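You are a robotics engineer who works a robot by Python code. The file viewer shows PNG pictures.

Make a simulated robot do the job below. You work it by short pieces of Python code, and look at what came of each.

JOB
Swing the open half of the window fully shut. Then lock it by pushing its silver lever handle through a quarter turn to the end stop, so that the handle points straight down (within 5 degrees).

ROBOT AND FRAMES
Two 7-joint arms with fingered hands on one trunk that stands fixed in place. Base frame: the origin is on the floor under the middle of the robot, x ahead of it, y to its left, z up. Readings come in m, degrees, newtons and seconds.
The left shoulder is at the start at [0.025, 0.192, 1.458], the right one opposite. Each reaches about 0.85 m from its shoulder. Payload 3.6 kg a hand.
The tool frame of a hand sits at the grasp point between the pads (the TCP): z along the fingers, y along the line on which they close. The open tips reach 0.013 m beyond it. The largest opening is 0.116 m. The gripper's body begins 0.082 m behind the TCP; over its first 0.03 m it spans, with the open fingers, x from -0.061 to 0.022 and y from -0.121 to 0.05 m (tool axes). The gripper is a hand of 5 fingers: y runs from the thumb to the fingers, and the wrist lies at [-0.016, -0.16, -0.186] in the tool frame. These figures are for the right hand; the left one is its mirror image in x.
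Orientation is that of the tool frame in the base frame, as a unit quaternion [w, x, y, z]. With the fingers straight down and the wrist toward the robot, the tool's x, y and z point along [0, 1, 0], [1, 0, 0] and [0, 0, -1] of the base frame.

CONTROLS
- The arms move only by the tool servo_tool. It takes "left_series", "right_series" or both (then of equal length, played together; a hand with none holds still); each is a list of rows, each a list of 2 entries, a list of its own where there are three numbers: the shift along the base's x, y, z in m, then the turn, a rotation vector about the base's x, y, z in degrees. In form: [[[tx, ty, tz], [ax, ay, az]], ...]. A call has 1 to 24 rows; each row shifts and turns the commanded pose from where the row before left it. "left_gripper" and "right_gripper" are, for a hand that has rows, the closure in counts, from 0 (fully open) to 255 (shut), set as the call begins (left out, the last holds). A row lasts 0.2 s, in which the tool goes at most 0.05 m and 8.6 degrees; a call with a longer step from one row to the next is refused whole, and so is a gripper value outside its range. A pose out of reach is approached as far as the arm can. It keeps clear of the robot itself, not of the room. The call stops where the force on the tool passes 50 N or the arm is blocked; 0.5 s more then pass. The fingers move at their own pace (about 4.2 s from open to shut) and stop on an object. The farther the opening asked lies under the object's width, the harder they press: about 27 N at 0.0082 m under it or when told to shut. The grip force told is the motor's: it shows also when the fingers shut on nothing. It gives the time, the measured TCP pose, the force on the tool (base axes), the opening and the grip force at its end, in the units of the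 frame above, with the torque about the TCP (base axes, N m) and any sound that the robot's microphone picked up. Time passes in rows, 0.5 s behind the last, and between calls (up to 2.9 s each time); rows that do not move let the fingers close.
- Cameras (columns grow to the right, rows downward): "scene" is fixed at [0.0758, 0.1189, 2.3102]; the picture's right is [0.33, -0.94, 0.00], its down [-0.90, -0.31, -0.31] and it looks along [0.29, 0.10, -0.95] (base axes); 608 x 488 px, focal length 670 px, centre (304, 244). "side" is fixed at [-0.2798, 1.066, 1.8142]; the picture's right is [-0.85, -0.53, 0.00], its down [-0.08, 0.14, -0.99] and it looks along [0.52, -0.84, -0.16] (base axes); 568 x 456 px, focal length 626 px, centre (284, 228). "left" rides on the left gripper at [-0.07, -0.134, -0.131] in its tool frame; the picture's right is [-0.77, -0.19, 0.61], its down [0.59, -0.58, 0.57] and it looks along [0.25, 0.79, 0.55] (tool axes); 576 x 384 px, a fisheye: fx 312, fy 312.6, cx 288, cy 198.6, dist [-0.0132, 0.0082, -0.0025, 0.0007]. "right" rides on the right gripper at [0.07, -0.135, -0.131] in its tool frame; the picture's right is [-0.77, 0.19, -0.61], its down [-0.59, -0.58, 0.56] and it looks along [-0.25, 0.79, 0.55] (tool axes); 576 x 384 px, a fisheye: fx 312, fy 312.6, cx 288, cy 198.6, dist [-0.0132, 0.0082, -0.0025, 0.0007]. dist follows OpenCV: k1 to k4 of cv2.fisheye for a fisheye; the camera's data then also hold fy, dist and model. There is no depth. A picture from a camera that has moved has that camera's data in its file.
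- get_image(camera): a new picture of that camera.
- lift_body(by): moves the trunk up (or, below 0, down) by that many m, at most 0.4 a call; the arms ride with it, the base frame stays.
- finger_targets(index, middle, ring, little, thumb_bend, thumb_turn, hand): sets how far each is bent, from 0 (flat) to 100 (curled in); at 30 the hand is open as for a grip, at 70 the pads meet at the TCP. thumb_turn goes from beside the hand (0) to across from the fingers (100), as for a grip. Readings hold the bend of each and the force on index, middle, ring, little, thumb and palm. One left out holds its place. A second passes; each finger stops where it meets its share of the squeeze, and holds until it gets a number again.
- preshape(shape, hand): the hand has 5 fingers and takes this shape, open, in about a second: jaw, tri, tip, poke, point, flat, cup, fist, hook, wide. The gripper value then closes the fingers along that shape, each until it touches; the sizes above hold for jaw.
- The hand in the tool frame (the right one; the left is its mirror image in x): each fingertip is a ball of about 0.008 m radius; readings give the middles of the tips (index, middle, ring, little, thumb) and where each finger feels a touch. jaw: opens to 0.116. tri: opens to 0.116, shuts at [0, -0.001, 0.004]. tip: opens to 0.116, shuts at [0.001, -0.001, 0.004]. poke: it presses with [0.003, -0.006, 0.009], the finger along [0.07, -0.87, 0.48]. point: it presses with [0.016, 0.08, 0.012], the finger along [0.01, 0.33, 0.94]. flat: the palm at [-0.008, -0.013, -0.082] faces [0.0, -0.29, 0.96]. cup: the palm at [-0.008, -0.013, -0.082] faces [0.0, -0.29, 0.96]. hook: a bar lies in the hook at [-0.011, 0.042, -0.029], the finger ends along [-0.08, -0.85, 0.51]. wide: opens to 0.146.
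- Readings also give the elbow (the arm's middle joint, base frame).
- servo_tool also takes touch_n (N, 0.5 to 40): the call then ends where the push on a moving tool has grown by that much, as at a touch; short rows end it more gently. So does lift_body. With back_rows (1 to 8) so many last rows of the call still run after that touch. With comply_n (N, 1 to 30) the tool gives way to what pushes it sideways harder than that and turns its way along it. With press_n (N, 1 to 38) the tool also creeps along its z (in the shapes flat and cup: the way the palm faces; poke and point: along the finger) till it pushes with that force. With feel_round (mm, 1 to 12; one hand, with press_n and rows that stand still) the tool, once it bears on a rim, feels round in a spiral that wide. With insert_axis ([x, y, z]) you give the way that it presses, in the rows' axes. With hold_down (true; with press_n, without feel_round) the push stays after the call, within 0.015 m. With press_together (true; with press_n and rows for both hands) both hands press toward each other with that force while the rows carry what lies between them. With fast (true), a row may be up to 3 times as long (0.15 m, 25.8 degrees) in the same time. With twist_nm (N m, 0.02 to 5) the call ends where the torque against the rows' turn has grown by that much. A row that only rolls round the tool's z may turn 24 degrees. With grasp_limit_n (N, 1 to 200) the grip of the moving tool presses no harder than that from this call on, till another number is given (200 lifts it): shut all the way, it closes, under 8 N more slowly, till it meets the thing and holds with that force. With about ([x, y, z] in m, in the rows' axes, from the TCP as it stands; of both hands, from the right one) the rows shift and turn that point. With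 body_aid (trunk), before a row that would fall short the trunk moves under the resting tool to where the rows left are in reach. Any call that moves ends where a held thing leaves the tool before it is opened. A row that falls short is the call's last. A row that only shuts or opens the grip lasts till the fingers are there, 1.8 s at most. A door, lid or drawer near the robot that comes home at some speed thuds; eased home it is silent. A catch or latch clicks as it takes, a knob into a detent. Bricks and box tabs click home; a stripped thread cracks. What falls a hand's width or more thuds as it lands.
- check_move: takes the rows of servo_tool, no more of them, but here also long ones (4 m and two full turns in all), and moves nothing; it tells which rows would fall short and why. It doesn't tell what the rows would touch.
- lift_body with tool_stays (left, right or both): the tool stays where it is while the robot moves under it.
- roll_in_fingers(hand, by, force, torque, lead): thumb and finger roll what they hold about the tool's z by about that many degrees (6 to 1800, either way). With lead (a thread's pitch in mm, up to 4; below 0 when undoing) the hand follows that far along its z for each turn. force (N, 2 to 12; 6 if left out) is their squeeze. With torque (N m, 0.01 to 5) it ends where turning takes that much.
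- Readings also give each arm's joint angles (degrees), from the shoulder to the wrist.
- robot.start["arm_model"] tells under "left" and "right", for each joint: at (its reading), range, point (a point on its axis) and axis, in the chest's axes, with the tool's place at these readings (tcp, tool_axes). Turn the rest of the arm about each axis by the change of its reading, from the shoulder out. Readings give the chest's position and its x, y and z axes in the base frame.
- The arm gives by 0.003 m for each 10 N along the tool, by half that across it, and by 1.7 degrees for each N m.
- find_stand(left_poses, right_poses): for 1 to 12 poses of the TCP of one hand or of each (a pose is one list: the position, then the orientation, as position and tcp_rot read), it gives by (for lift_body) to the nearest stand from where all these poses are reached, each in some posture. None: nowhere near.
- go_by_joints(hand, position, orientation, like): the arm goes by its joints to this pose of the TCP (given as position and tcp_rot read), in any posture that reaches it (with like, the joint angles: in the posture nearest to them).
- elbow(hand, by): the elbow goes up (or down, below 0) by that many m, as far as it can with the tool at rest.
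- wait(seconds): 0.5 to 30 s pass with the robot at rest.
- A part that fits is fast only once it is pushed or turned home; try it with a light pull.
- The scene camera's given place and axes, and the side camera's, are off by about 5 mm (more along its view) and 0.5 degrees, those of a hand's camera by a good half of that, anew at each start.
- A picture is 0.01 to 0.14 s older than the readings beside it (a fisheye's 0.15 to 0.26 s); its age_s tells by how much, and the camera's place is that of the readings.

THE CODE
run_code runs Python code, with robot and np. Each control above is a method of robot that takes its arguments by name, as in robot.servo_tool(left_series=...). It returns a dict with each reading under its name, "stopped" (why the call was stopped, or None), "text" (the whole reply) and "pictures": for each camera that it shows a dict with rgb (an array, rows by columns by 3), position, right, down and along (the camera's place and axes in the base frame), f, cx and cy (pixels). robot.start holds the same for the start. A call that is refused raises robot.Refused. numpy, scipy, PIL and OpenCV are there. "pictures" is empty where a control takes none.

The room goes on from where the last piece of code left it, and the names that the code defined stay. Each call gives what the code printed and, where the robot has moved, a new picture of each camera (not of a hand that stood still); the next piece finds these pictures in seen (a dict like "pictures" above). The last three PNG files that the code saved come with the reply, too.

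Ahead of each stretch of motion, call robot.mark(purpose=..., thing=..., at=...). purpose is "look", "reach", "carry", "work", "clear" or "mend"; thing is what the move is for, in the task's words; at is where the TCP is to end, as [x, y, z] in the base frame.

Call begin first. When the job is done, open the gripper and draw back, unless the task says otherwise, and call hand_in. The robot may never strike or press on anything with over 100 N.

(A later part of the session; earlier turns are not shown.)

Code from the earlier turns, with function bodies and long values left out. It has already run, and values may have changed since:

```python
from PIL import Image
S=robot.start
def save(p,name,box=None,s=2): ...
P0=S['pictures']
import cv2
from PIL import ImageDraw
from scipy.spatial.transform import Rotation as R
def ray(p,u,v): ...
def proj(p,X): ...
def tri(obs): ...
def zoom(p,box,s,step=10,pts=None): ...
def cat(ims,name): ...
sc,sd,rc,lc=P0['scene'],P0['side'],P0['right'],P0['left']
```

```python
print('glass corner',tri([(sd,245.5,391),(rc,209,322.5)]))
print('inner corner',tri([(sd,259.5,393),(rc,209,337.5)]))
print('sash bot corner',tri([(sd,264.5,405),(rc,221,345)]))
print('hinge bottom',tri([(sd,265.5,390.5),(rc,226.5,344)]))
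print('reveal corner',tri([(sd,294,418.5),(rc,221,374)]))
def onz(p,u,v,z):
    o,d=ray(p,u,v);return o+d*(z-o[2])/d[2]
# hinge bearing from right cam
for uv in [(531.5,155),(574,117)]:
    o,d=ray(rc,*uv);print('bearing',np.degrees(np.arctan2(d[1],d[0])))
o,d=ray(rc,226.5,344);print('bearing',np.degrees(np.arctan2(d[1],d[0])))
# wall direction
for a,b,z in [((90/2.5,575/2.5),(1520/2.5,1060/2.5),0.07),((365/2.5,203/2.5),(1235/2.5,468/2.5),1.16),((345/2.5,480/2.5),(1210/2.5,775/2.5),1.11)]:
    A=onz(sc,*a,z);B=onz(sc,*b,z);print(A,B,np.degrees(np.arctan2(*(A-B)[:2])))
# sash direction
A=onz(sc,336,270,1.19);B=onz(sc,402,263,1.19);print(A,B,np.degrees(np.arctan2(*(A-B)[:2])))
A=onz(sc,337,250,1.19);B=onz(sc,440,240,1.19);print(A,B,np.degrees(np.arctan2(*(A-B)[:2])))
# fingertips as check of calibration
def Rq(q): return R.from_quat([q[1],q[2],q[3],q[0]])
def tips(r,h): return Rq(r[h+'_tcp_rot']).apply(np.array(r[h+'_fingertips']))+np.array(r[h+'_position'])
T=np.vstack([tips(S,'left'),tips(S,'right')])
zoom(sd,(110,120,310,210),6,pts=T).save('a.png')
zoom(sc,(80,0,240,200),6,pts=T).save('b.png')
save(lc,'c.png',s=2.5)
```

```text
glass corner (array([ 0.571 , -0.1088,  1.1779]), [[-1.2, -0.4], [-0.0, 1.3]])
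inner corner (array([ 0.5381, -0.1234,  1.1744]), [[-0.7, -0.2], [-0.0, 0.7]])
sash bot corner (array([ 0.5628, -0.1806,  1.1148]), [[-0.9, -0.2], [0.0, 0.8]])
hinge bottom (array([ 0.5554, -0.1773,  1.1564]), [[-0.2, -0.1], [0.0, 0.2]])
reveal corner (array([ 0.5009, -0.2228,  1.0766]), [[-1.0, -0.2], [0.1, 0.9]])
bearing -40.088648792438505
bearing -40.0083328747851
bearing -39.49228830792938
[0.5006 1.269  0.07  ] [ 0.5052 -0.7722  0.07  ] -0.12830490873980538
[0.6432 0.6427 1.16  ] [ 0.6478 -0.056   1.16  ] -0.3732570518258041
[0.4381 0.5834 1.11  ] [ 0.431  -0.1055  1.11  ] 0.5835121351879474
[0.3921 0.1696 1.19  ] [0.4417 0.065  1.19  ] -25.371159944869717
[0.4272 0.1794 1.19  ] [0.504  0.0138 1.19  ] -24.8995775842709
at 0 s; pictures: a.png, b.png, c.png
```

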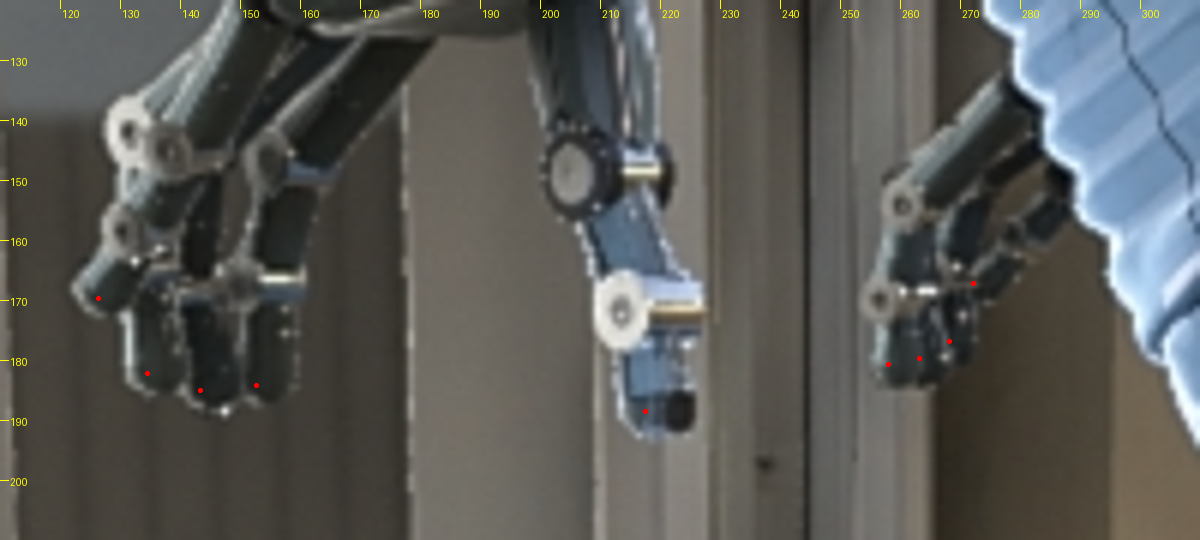

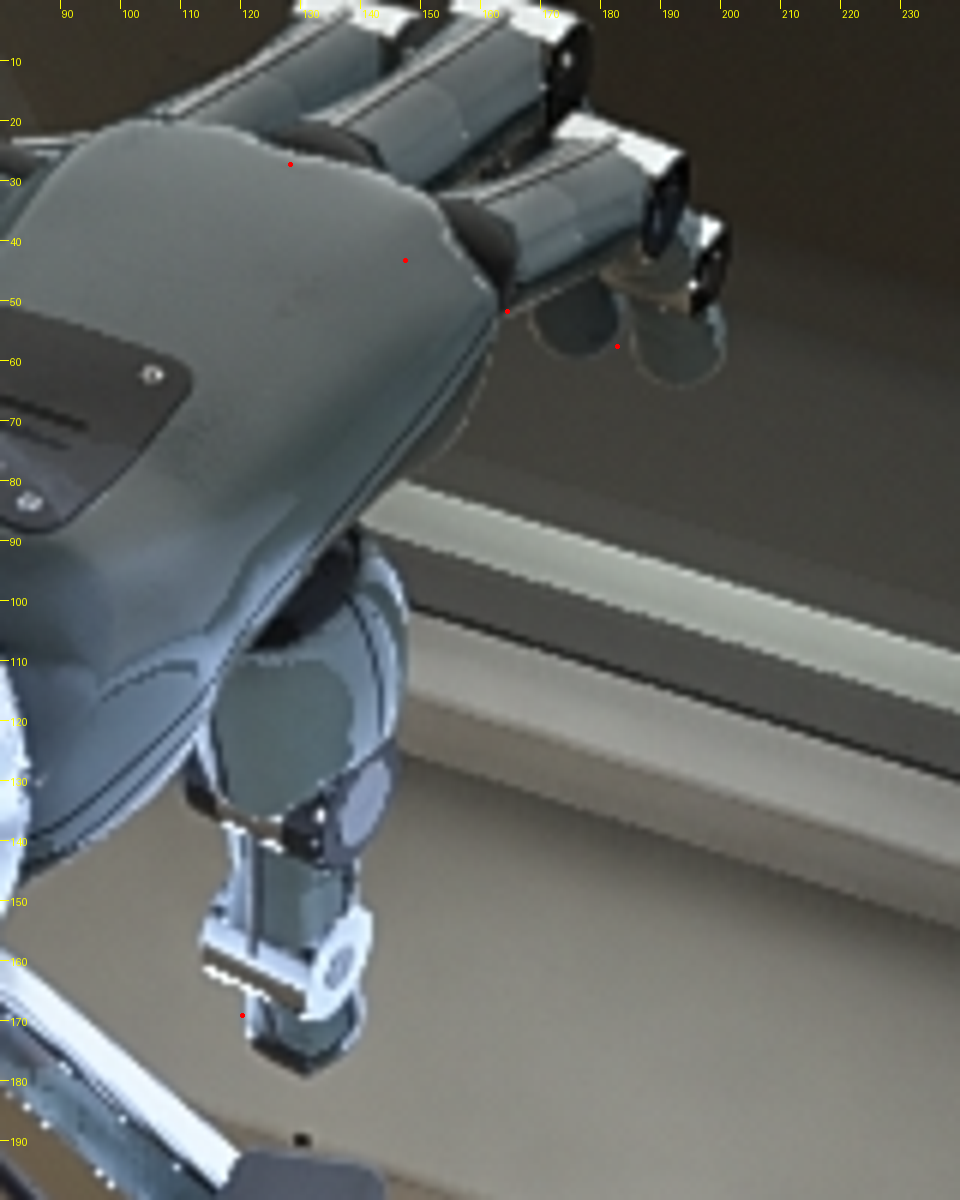

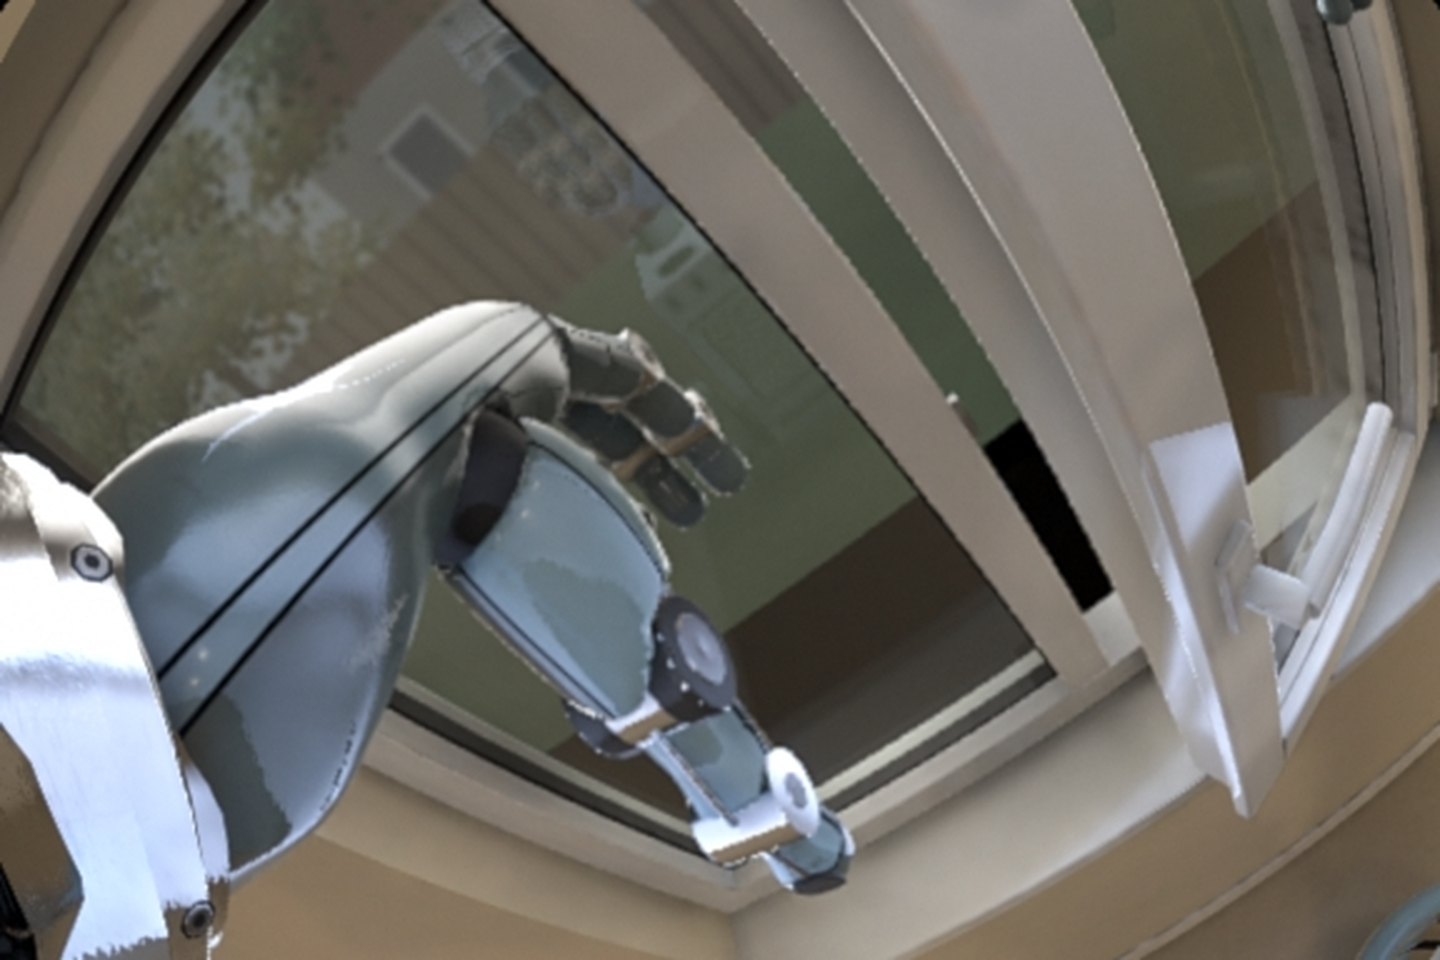

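```python
from scipy.optimize import least_squares
cams={'scene':sc,'side':sd,'right':rc,'left':lc}
names=list(cams)
def adj(p,x):
    q=dict(p);Rm=R.from_rotvec(x[3:6])
    q['position']=np.array(p['position'])+x[:3]
    for k in('right','down','along'):q[k]=Rm.apply(p[k])
    return q
known=[(T[0],'scene',193,56.5),(T[1],'scene',176,52.5),(T[4],'scene',130.5,168.5),
 (T[0],'side',154,183),(T[1],'side',145,184),(T[2],'side',136,181),(T[3],'side',127,168.3),(T[4],'side',218.5,187.5),(T[5],'side',259.5,180.5)]
free={'tip':[('scene',418.5,220.5),('side',258.5,283),('right',137,281.5),('left',551.5,165)],
'root':[('scene',323,231),('side',249.5,298),('right',34,256),('left',523,241)],
'neck':[('scene',320.5,209),('side',231.5,298),('right',41,233),('left',500,233)],
'plate':[('scene',320,195.5),('side',231,278.5),('right',42,212.5),('left',494,218)],
'sbl':[('scene',299.5,282),('right',35.5,313),('left',499,327)],
'sbr':[('scene',333,279),('right',61,319),('left',514,303)],
'gc':[('side',245.5,391),('right',209,322.5)],
'ic':[('side',259.5,393),('right',209,337.5),('left',565,174)],
'sbc':[('side',264.5,405),('right',221,345)],
'hb':[('side',265.5,390.5),('right',226.5,344)],
'rev':[('side',294,418.5),('right',221,374)]}
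fn=list(free)
X0=np.concatenate([np.zeros(24)]+[tri([(cams[c],u,v) for c,u,v in free[k]])[0] for k in fn])
def res(x):
    C={n:adj(cams[n],x[6*i:6*i+6]) for i,n in enumerate(names)}
    r=[]
    for i,n in enumerate(names):
        k=1 if i<2 else 0.6
        r+=list(x[6*i:6*i+3]/(0.004*k))+list(x[6*i+3:6*i+6]/np.radians(0.45*k))
    for X,c,u,v in known:r+=list((proj(C[c],X)-[u,v])/1.0)
    Pn={k:x[24+3*j:27+3*j] for j,k in enumerate(fn)}
    for k in fn:
        for c,u,v in free[k]:r+=list((proj(C[c],Pn[k])-[u,v])/0.9)
    r+=[(Pn['sbl'][2]-Pn['sbr'][2])/0.001,(Pn['sbl'][2]-Pn['sbc'][2])/0.003,(Pn['root'][2]-Pn['neck'][2])/0.001]
    return np.array(r)
o=least_squares(res,X0,x_scale=0.01)
print(o.cost,len(o.fun))
CX={n:o.x[6*i:6*i+6] for i,n in enumerate(names)}
for n in names:print(n,CX[n][:3],np.degrees(CX[n][3:]))
G={k:o.x[24+3*j:27+3*j] for j,k in enumerate(fn)}
for k in fn:print(k,G[k])
C={n:adj(cams[n],CX[n]) for n in names}
for a,b in[('root','tip'),('sbl','sbc')]:
    d=G[a]-G[b];print(np.degrees(np.arctan2(-d[0],d[1])),np.linalg.norm(d))
A=onz(C['scene'],337,250,1.18);B=onz(C['scene'],440,240,1.18);print(A,B,np.degrees(np.arctan2(*(A-B)[:2])))
A=onz(C['scene'],36,230,.07);B=onz(C['scene'],608,424,.07);print(A,B,np.degrees(np.arctan2(*(A-B)[:2])))
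pts=[[G[k][0],G[k][1],z] for k in('sbl','sbr','hb') for z in np.arange(1.15,1.95,0.05)]
zoom(C['scene'],(0,0,608,488),2,50,pts).save('a.png');zoom(C['side'],(0,0,568,456),2,50,pts).save('b.png');zoom(C['right'],(0,0,576,384),2,50,pts).save('c.png')
```

```text
15.236166499796973 111
scene [-0.0033  0.0031 -0.0007] [ 0.3355 -0.1008  0.478 ]
side [ 0.0012 -0.0013 -0.0019] [-0.1078  0.0926  0.127 ]
right [ 0.0009 -0.0014 -0.0005] [-0.0995  0.1047 -0.112 ]
left [-0.0044  0.0022 -0.0016] [0.1551 0.2948 0.1293]
tip [0.3949 0.0875 1.5127]
root [0.3401 0.1956 1.5168]
neck [0.3675 0.2089 1.5163]
plate [0.3704 0.2111 1.5509]
sbl [0.3678 0.2423 1.115 ]
sbr [0.394  0.1856 1.1151]
gc [ 0.5732 -0.1119  1.1753]
ic [ 0.5388 -0.1251  1.1724]
sbc [ 0.5639 -0.1828  1.114 ]
hb [ 0.5574 -0.1804  1.1543]
rev [ 0.5022 -0.2256  1.0751]
26.885119773022346 0.12127149753308963
24.767313073680175 0.4681101949378437
[0.4285 0.1926 1.18  ] [0.5071 0.0263 1.18  ] -25.29681455222076
[0.4928 1.2923 0.07  ] [ 0.5121 -0.7503  0.07  ] -0.5421330408541547
at 0 s; pictures: a.png, b.png, c.png
```

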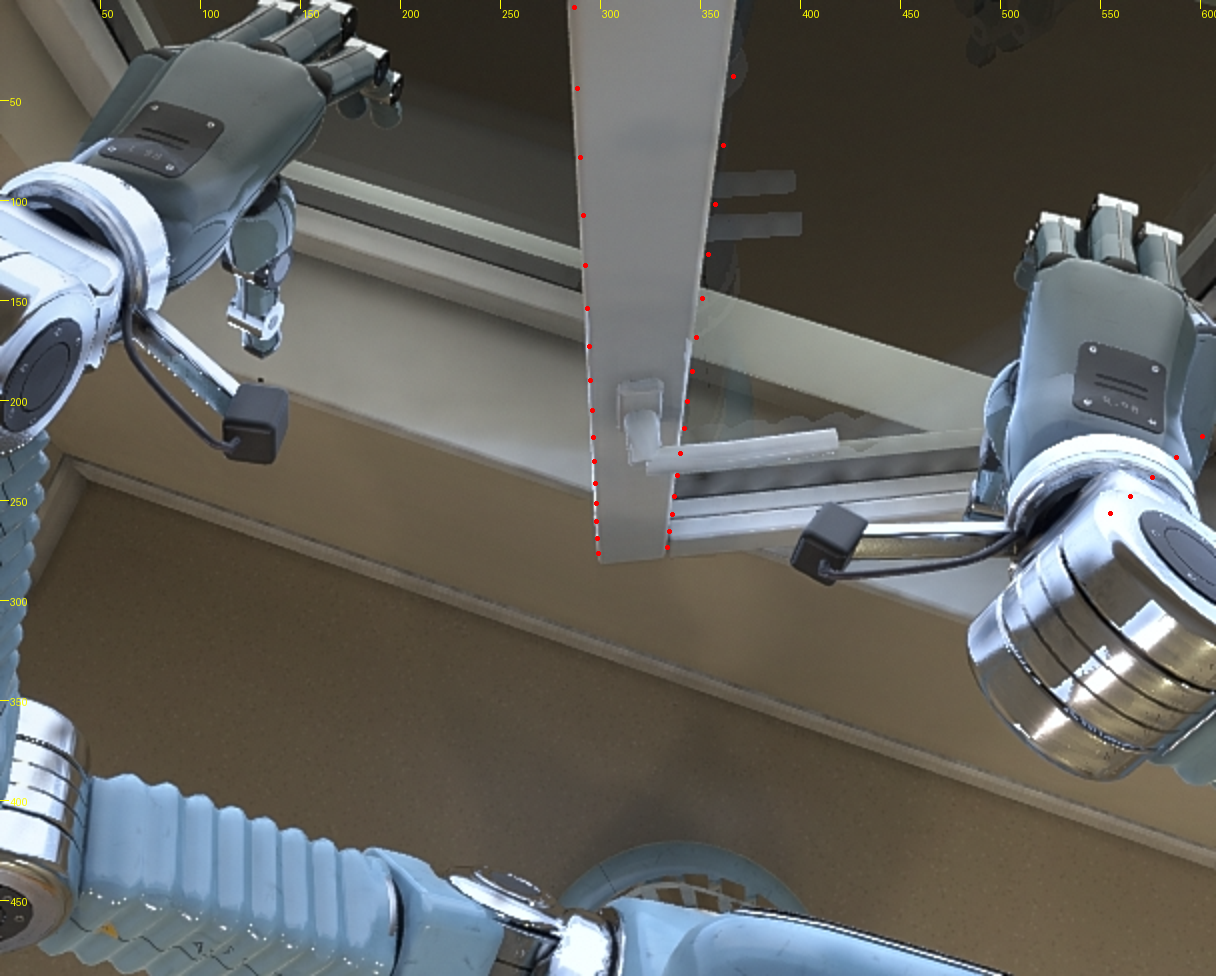

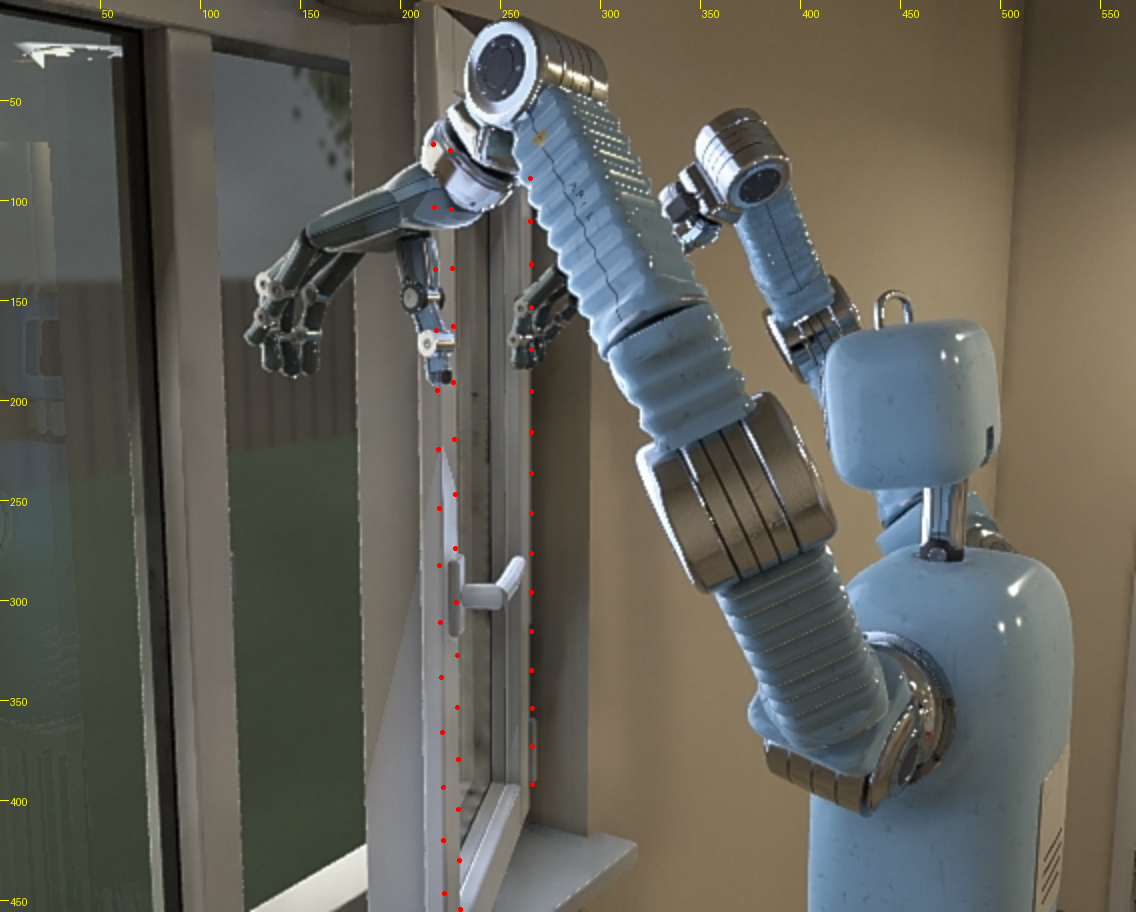

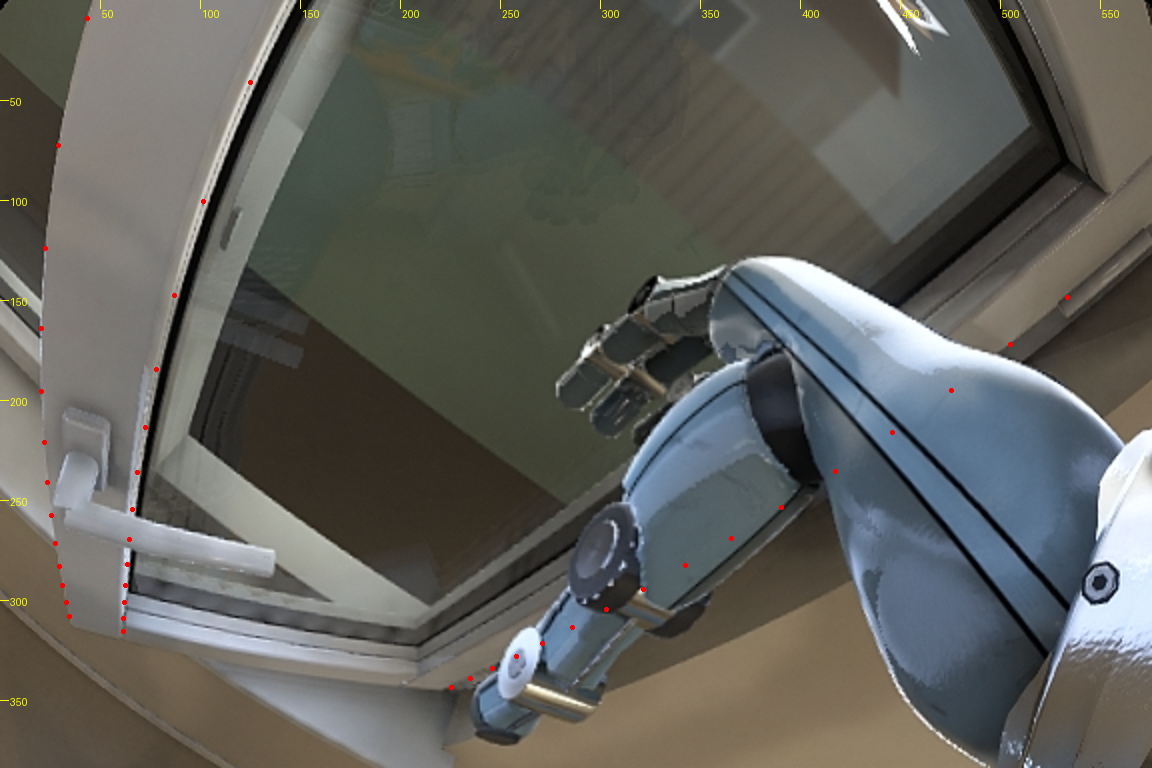

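```python
from scipy.spatial.transform import Slerp
R0=R.from_matrix(np.array([[0,1,0],[1,0,0],[0,0,-1.]]).T)
def ori(pitch=0,yaw=0,roll=0): return R.from_euler('z',yaw,degrees=True)*R.from_euler('x',roll,degrees=True)*R.from_euler('y',-pitch,degrees=True)*R0
def pose(r,h): return np.array(r[h+'_position']),Rq(r[h+'_tcp_rot'])
def rows(start,poses):
    out=[];p,Q=start
    for p2,Q2 in poses:
        out.append([(p2-p).tolist(),np.degrees((Q2*Q.inv()).as_rotvec()).tolist()]);p,Q=p2,Q2
    return out
def mx(rs): return max(np.linalg.norm(r[0]) for r in rs),max(np.linalg.norm(r[1]) for r in rs)
def ease(n): 
    t=np.arange(1,n+1)/n;return 0.7*(3*t**2-2*t**3)+0.3*t
def bez(P,t):
    P=[np.array(p,float) for p in P]
    while len(P)>1:P=[(1-t)*a+t*b for a,b in zip(P,P[1:])]
    return P[0]
H=np.array([0.558,-0.182,0])
def sash(a,depth,along,z): return H+R.from_euler('z',a,degrees=True).apply([depth,along,0])+[0,0,z]
print(sash(25.2,0.007,0.4346,0))
mid=np.array([0.0107,0.0659,0.0048])
Ls=pose(S,'left');QL=ori(40)
f0=Ls[0]+Ls[1].apply(mid);ZL=1.78
f1=sash(25.2,0.007-0.008-0.022,0.431,ZL)
sl=Slerp([0,1],R.concatenate([Ls[1],QL]))
reachL=[]
for t in ease(11):
    f=bez([f0,[0.335,0.33,1.75],[0.315,0.215,ZL],f1],t);Q=sl(t);reachL.append((f-Q.apply(mid),Q));print(f)
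rL=rows(Ls,reachL);print(mx(rL))
pushL=[(sash(a,-0.001,0.432,ZL)-QL.apply(mid),QL) for a in np.linspace(25,-1,8)]
print(robot.check_move(left_series=rows(Ls,reachL+pushL))['text'])
```

```text
[0.3793 0.2142 0.    ]
[0.3921 0.373  1.7304]
[0.3796 0.3602 1.7355]
[0.3654 0.3414 1.7422]
[0.3521 0.3175 1.7501]
[0.3417 0.2904 1.7583]
[0.3355 0.2632 1.7658]
[0.3341 0.239  1.772 ]
[0.337  0.2202 1.7764]
[0.3426 0.2077 1.7789]
[0.349  0.2009 1.7798]
[0.3537 0.1982 1.78  ]
(np.float64(0.028760480377417755), np.float64(4.898572501878285))
every row is in reach
left fingertips at the last pose, as now bent (base frame): [[0.565, 0.229, 1.782], [0.565, 0.248, 1.782], [0.562, 0.266, 1.785], [0.549, 0.282, 1.801], [0.462, 0.238, 1.697]]
at 0 s; pictures: scene, side
```

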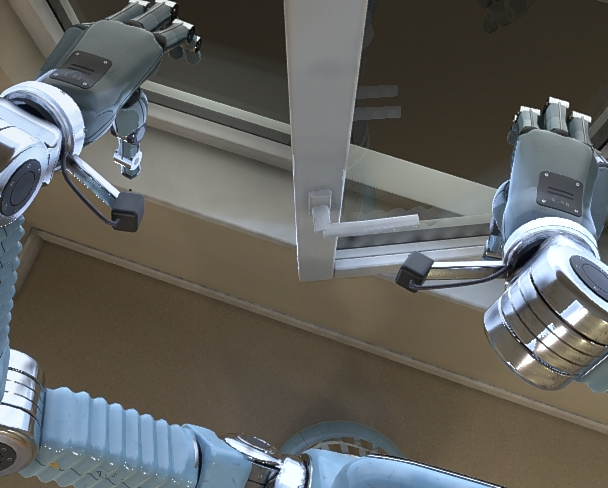

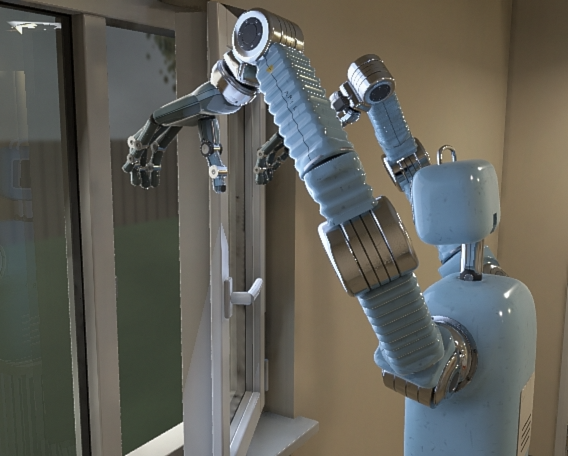

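```python
Rs=pose(S,'right')
pad=np.array([-0.01,0.112,-0.037])
AX=sash(0,-0.0355,0.4346,1.516);print(AX)
def leverpose(phi,gap=0.017,r=0.085,pitch=17,yaw=0):
    Rx=R.from_euler('x',phi,degrees=True)
    Q=Rx*ori(pitch,yaw);c=AX+Rx.apply([0,-r,gap]);return c-Q.apply(pad),Q
seqR=[Rs,Rs,leverpose(0,0.04)]+[leverpose(a) for a in range(0,100,8)]
seqL=[reachL[-1]]+[pushL[-1]]*(len(seqR)-1)
print(robot.check_move(left_series=rows(Ls,seqL),right_series=rows(Rs,seqR))['text'])
```

```text
[0.5225 0.2526 1.516 ]
every row is in reach
left fingertips at the last pose, as now bent (base frame): [[0.565, 0.229, 1.781], [0.565, 0.248, 1.781], [0.561, 0.266, 1.785], [0.549, 0.282, 1.801], [0.462, 0.238, 1.697]]
right fingertips at the last pose, as now bent (base frame): [[0.491, 0.295, 1.454], [0.491, 0.297, 1.435], [0.49, 0.294, 1.417], [0.484, 0.277, 1.399], [0.364, 0.334, 1.449]]
at 0 s; pictures: scene, side
```

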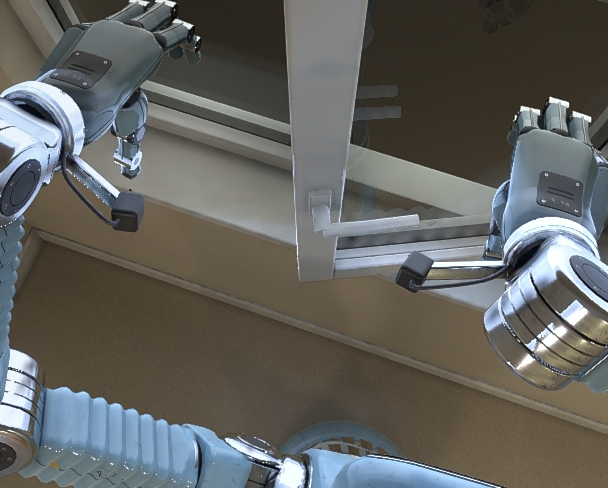

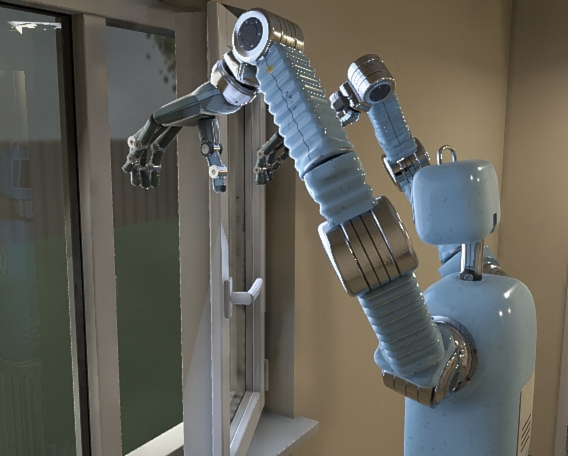

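```python
robot.mark(purpose='reach',thing='open half of the window',at=reachL[-1][0].tolist())
r=robot.servo_tool(left_series=rL);cmdL=reachL[-1]
print(r['text']);print(tips(r,'left'))
```

```text
time_s: 2.6
left_position: [0.3018, 0.1873, 1.7419]
left_tcp_rot: [0.242, 0.665, 0.665, 0.241]
left_wrist_force: [-0.2, 0.0, -0.5]
left_moment: [-0.03, 0.0, -0.02]
left_finger_gap: 0.1161
left_grasp_force: 0.1
left_shape: jaw
left_bend: [30.0, 30.0, 30.0, 30.0, 30.0, 98.0]
left_finger forces: [0.0, 0.1, 0.1, 0.0, 0.1, 0.0]
left_fingertips: [[-0.0092, 0.0658, 0.0051], [0.0107, 0.0659, 0.0048], [0.0281, 0.0664, -0.0008], [0.0436, 0.0661, -0.0201], [0.0, -0.067, 0.0042]]
left_joint angles: [34.5, 122.5, 46.0, 126.4, 92.7, -77.2, 65.0]
left_elbow: [-0.0088, 0.4462, 1.6385]
right_position: [0.3652, 0.0225, 1.712]
right_tcp_rot: [-0.001, 0.707, 0.707, 0.0]
right_wrist_force: [-0.2, 0.2, -0.4]
right_moment: [-0.01, 0.01, 0.04]
right_finger_gap: 0.116
right_grasp_force: 0.1
right_shape: jaw
right_bend: [30.0, 30.0, 30.0, 30.0, 30.0, 98.0]
right_finger forces: [0.1, 0.0, 0.0, 0.0, 0.0, 0.0]
right_fingertips: [[0.009, 0.0651, 0.0051], [-0.0106, 0.0656, 0.0043], [-0.0281, 0.0652, -0.0001], [-0.044, 0.0655, -0.0193], [0.0002, -0.0671, 0.0038]]
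right_joint angles: [136.0, 44.2, -53.2, 85.5, 90.3, -115.2, 72.0]
right_elbow: [0.2236, -0.2356, 1.736]
left joints allow a turn about the tool's z of: [120.0, -50.0]
trunk travel left (down, up): [-0.65, 0.113]
chest position: [0.0021, 0.001, 1.4564]
chest axes: [[1.0, 0.0, -0.0036], [0.0, 1.0, -0.0004], [0.0036, 0.0004, 1.0]]
[[0.3555 0.1781 1.7802]
 [0.3554 0.198  1.7805]
 [0.3522 0.2154 1.7851]
 [0.3396 0.231  1.7997]
 [0.2531 0.1873 1.6957]]
at 3 s; pictures: scene, left, side
```

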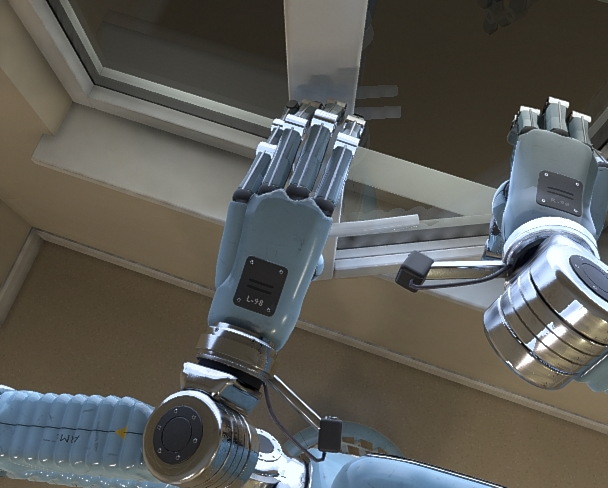

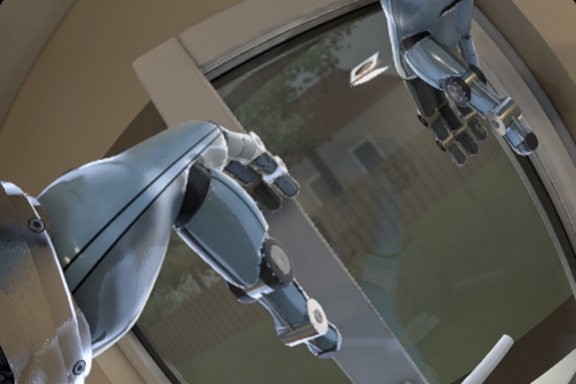

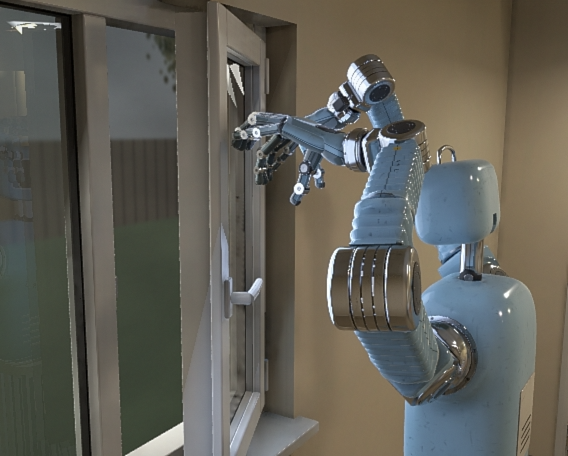

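```python
def lp(a,al=0.434): return (sash(a,-0.001,al,ZL)-QL.apply(mid),QL)
def brief(r,h):
    print(r['time_s'],r['stopped'],*[f"{k[len(h)+1:]}={r[k]}" for k in (h+'_position',h+'_wrist_force',h+'_moment',h+'_bend',h+'_finger forces',h+'_joint angles')],sep='\n  ')
    print([l for l in r['text'].split('\n') if not l.startswith(('left_','right_','chest','trunk','time'))])
robot.mark(purpose='work',thing='open half of the window',at=lp(0)[0].tolist())
v=np.array([.5,.7,.8,.9]+[1.1]*12+[1,.9,.75,.6]);s=np.cumsum(v)/v.sum()
ps=[lp(28.1-(28.1-3)*t,0.4315+0.0025*t) for t in s]
r=robot.servo_tool(left_series=rows(cmdL,ps));cmdL=ps[-1];brief(r,'left')
if r['stopped'] is None and np.linalg.norm(r['left_wrist_force'])<15:
    ps=[lp(a) for a in np.linspace(3,-1.6,12)[1:]]
    r=robot.servo_tool(left_series=rows(cmdL,ps),touch_n=8);brief(r,'left');print(tips(r,'left'))
```

```text
7.2
  None
  position=[0.479, 0.2398, 1.7408]
  wrist_force=[0.9, 0.3, 0.2]
  moment=[-0.01, -0.03, 0.0]
  bend=[30.0, 30.0, 30.0, 30.0, 30.0, 98.0]
  finger forces=[0.1, 0.1, 0.0, 0.1, 0.0, 0.1]
  joint angles=[10.1, 130.2, 33.1, 109.6, 77.5, -44.9, 62.3]
["left joints allow a turn about the tool's z of: [20.0, -40.0]"]
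9.7
  stopped in row 10 (left hand): the force on the tool changed by as much as was asked; the commanded pose now lies on the row's line, as far along as the tool got
  position=[0.5011, 0.2407, 1.7453]
  wrist_force=[-5.8, 0.9, -0.8]
  moment=[-0.05, -0.14, 0.01]
  bend=[31.0, 30.0, 30.0, 30.0, 30.0, 98.0]
  finger forces=[5.8, 0.3, 0.1, 0.1, 0.0, 0.0]
  joint angles=[5.2, 133.7, 33.0, 105.9, 76.3, -39.9, 64.1]
["left joints allow a turn about the tool's z of: [10.0, -40.0]", "stopped in row 10 (left hand): the force on the tool changed by as much as was asked; the commanded pose now lies on the row's line, as far along as the tool got"]
[[0.5532 0.2317 1.7832]
 [0.5546 0.2512 1.7841]
 [0.5514 0.2687 1.7887]
 [0.5388 0.2842 1.8033]
 [0.4526 0.2408 1.6989]]
at 10 s; pictures: scene, left, side
```

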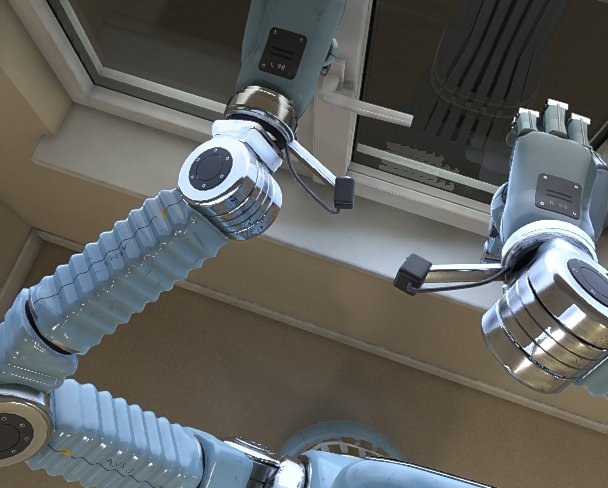

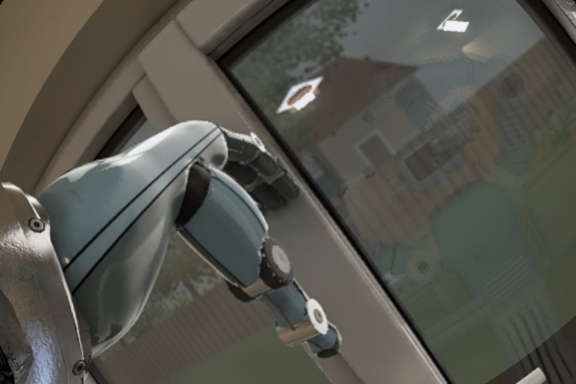

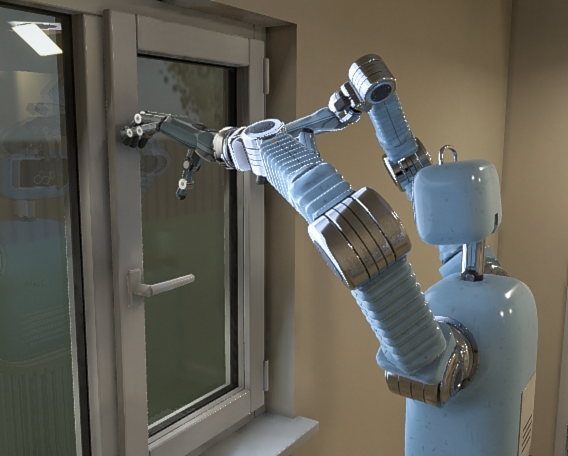

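```python
def grab(*cs): return {c:robot.get_image(camera=c)['pictures'][c] for c in cs}
P1=grab('scene','side','right','left')
def cal(P,n):
    if n in('scene','side'):return adj(P[n],CX[n])
    M0=np.array([P0[n][k] for k in('right','down','along')]).T;M1=np.array([P[n][k] for k in('right','down','along')]).T
    D=M1@M0.T
    return adj(P[n],np.r_[D@CX[n][:3],D@CX[n][3:]])
C1={n:cal(P1,n) for n in P1}
def shut(X,a=25.2): return H+R.from_euler('z',-a,degrees=True).apply(X-H)
pts=[shut(G[k]) for k in('tip','root','neck','plate','sbl','sbr')];print(np.array(pts))
zoom(C1['scene'],(290,40,440,200),7,10,pts).save('a.png')
zoom(C1['side'],(100,250,220,330),9,10,pts).save('b.png')
zoom(C1['right'],(60,60,260,280),5,10,pts).save('c.png')
```

```text
[[0.5252 0.1314 1.5127]
 [0.5216 0.2525 1.5168]
 [0.5521 0.2528 1.5163]
 [0.5557 0.2536 1.5509]
 [0.5665 0.2829 1.115 ]
 [0.5662 0.2204 1.1151]]
at 10 s; pictures: a.png, b.png, c.png
```

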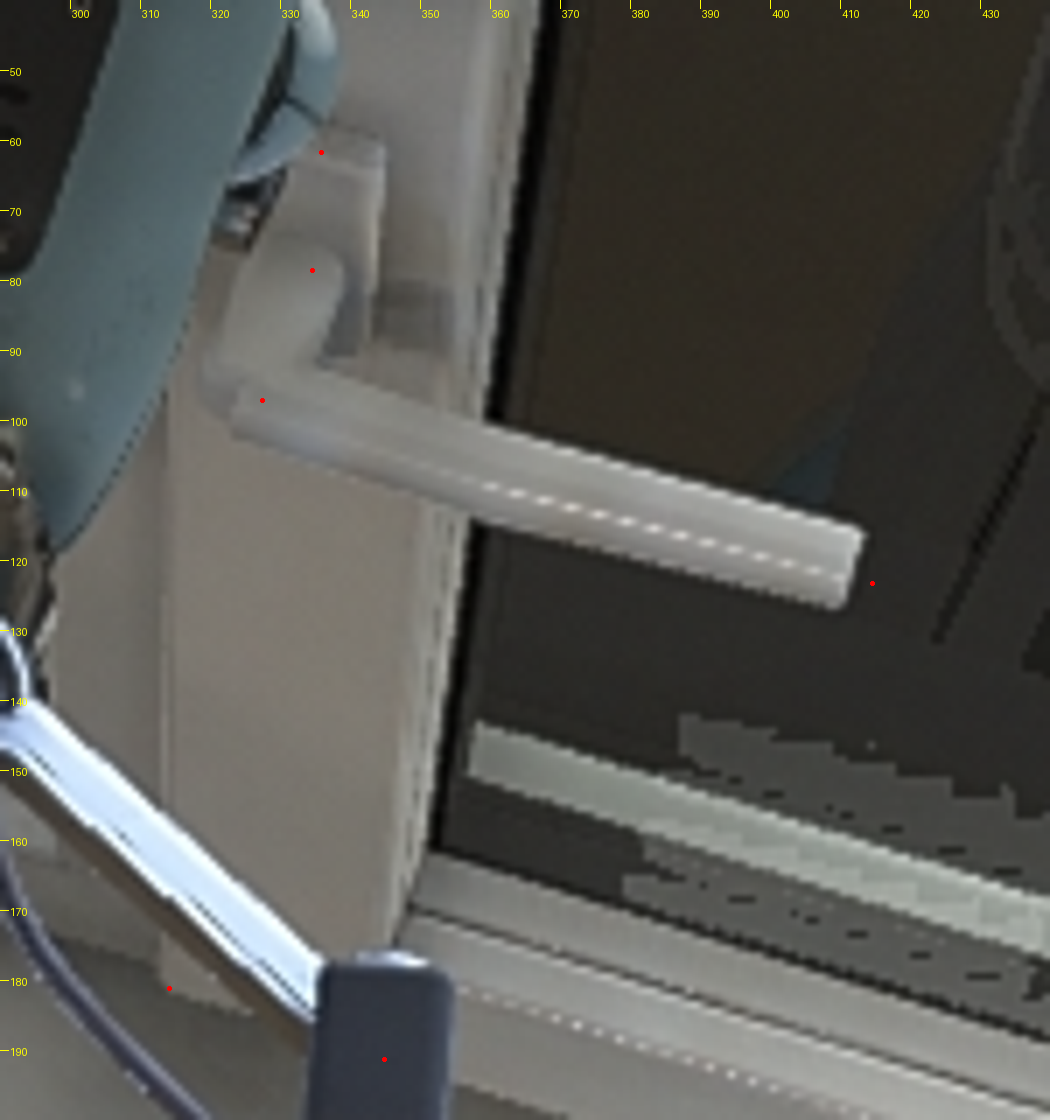

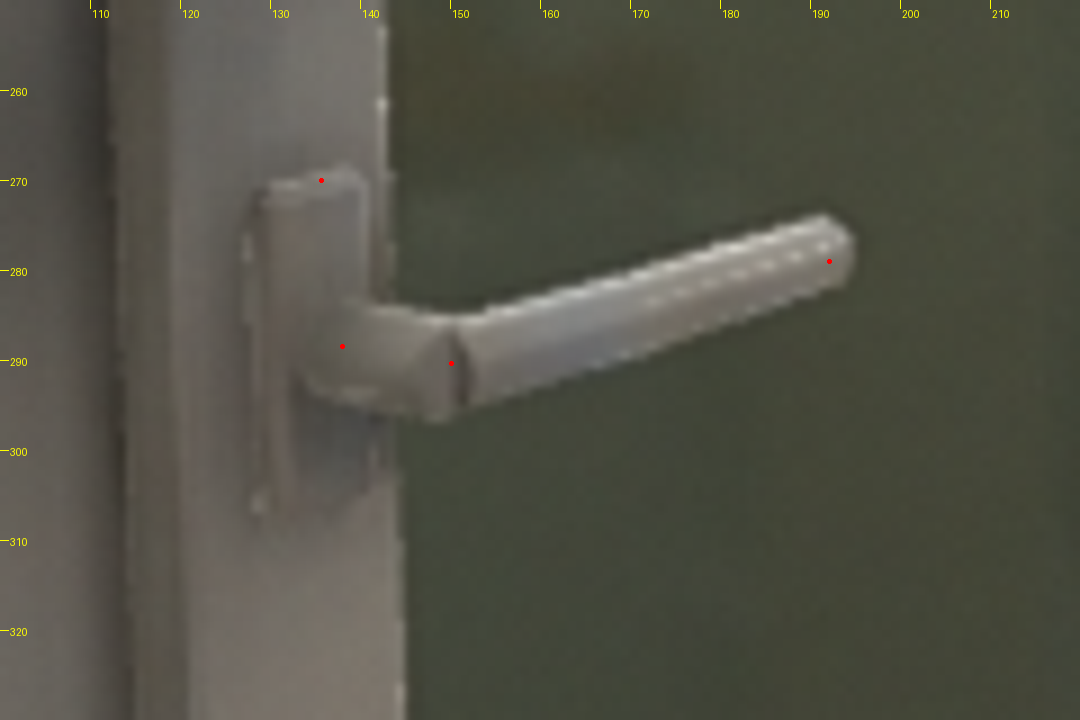

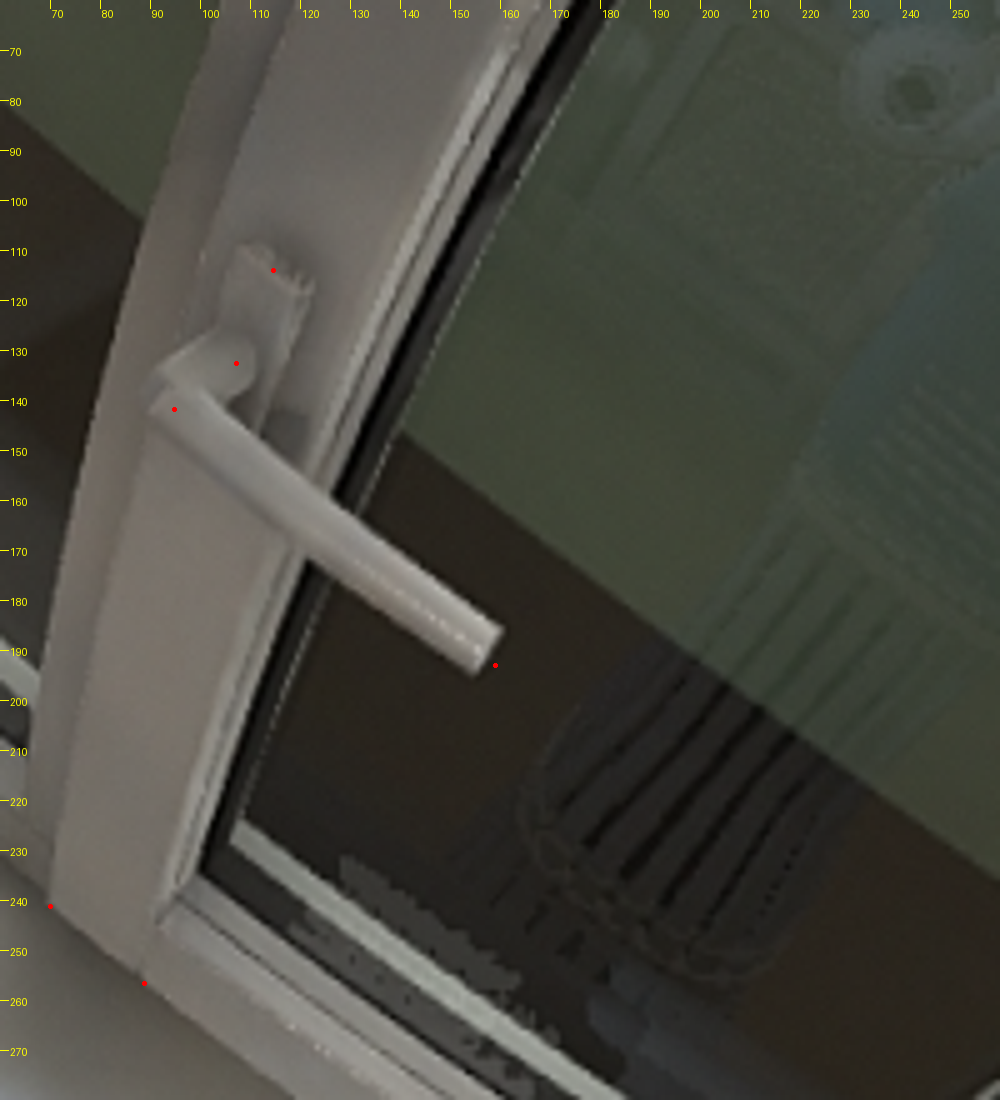

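```python
print('tip',tri([(C1['scene'],412,121.3),(C1['side'],192.3,277.8),(C1['right'],157.8,190.3)]))
print('root',tri([(C1['scene'],324,97),(C1['side'],149.5,290.3),(C1['right'],93.5,138.5)]))
for a,b in[((352,161.5),(440,189)),((96,87),(210,122))]:
    A=onz(C1['scene'],*a,1.175);B=onz(C1['scene'],*b,1.175);print(A,B,np.degrees(np.arctan2(*(A-B)[:2])))
robot.mark(purpose='work',thing='open half of the window',at=[0.504,0.241,1.744])
r=robot.servo_tool(left_series=[[[0,0,0],[0,0,0]]]*3,press_n=14,insert_axis=[1,0,0],hold_down=True)
print(r['text']);print(tips(r,'left'))
```

```text
tip (array([0.5234, 0.1347, 1.5169]), [[0.2, 0.9], [-0.6, -0.4], [-0.1, 0.2]])
root (array([0.5203, 0.2565, 1.5191]), [[0.4, -0.7], [-0.3, -0.5], [-0.8, 1.2]])
[0.6026 0.222  1.175 ] [0.6037 0.053  1.175 ] -0.39912758486630806
[0.5879 0.7379 1.175 ] [0.591  0.5015 1.175 ] -0.7502939694701788
time_s: 10.8
left_position: [0.5024, 0.2409, 1.7443]
left_tcp_rot: [0.244, 0.665, 0.663, 0.243]
left_wrist_force: [-11.2, 0.3, -2.6]
left_mean force: [-9.67, 0.17, -1.83]
left_still pressing with: 14
left_moment: [0.02, -0.22, 0.0]
left_finger_gap: 0.1156
left_grasp_force: 0.0
left_shape: jaw
left_bend: [31.0, 30.0, 30.0, 30.0, 30.0, 98.0]
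left_finger forces: [10.3, 0.1, 0.0, 0.0, 0.1, 0.0]
left_fingertips: [[-0.0088, 0.0643, 0.0046], [0.0101, 0.0663, 0.004], [0.0281, 0.0664, -0.0008], [0.0436, 0.0661, -0.0201], [0.0, -0.067, 0.0042]]
left_touch: [[-0.0056, 0.0689, 0.0122], -, -, -, -]
left_joint angles: [4.9, 133.8, 33.0, 105.6, 76.3, -39.6, 64.1]
left_elbow: [0.0367, 0.4054, 1.6898]
right_position: [0.3614, 0.0217, 1.7124]
right_tcp_rot: [0.0, 0.707, 0.707, 0.001]
right_wrist_force: [-0.4, 0.7, 0.1]
right_mean force: [-0.19, -0.13, -0.16]
right_moment: [-0.01, 0.0, -0.01]
right_finger_gap: 0.116
right_grasp_force: 0.1
right_shape: jaw
right_bend: [30.0, 30.0, 30.0, 30.0, 30.0, 98.0]
right_finger forces: [0.1, 0.0, 0.0, 0.0, 0.1, 0.0]
right_fingertips: [[0.009, 0.0651, 0.0051], [-0.0106, 0.0656, 0.0043], [-0.0281, 0.0652, -0.0001], [-0.044, 0.0655, -0.0193], [0.0002, -0.0671, 0.0038]]
right_joint angles: [136.1, 44.2, -53.2, 85.5, 90.3, -115.2, 72.0]
right_elbow: [0.2257, -0.2343, 1.7379]
left joints allow a turn about the tool's z of: [10.0, -40.0]
trunk travel left (down, up): [-0.65, 0.113]
chest position: [-0.0016, 0.0013, 1.4573]
chest axes: [[1.0, 0.0002, -0.0012], [-0.0002, 1.0, -0.0004], [0.0012, 0.0004, 1.0]]
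[[0.5544 0.232  1.7824]
 [0.5556 0.2508 1.7841]
 [0.5526 0.2689 1.7878]
 [0.54   0.2844 1.8024]
 [0.454  0.241  1.6978]]
at 11 s; pictures: scene, side
```

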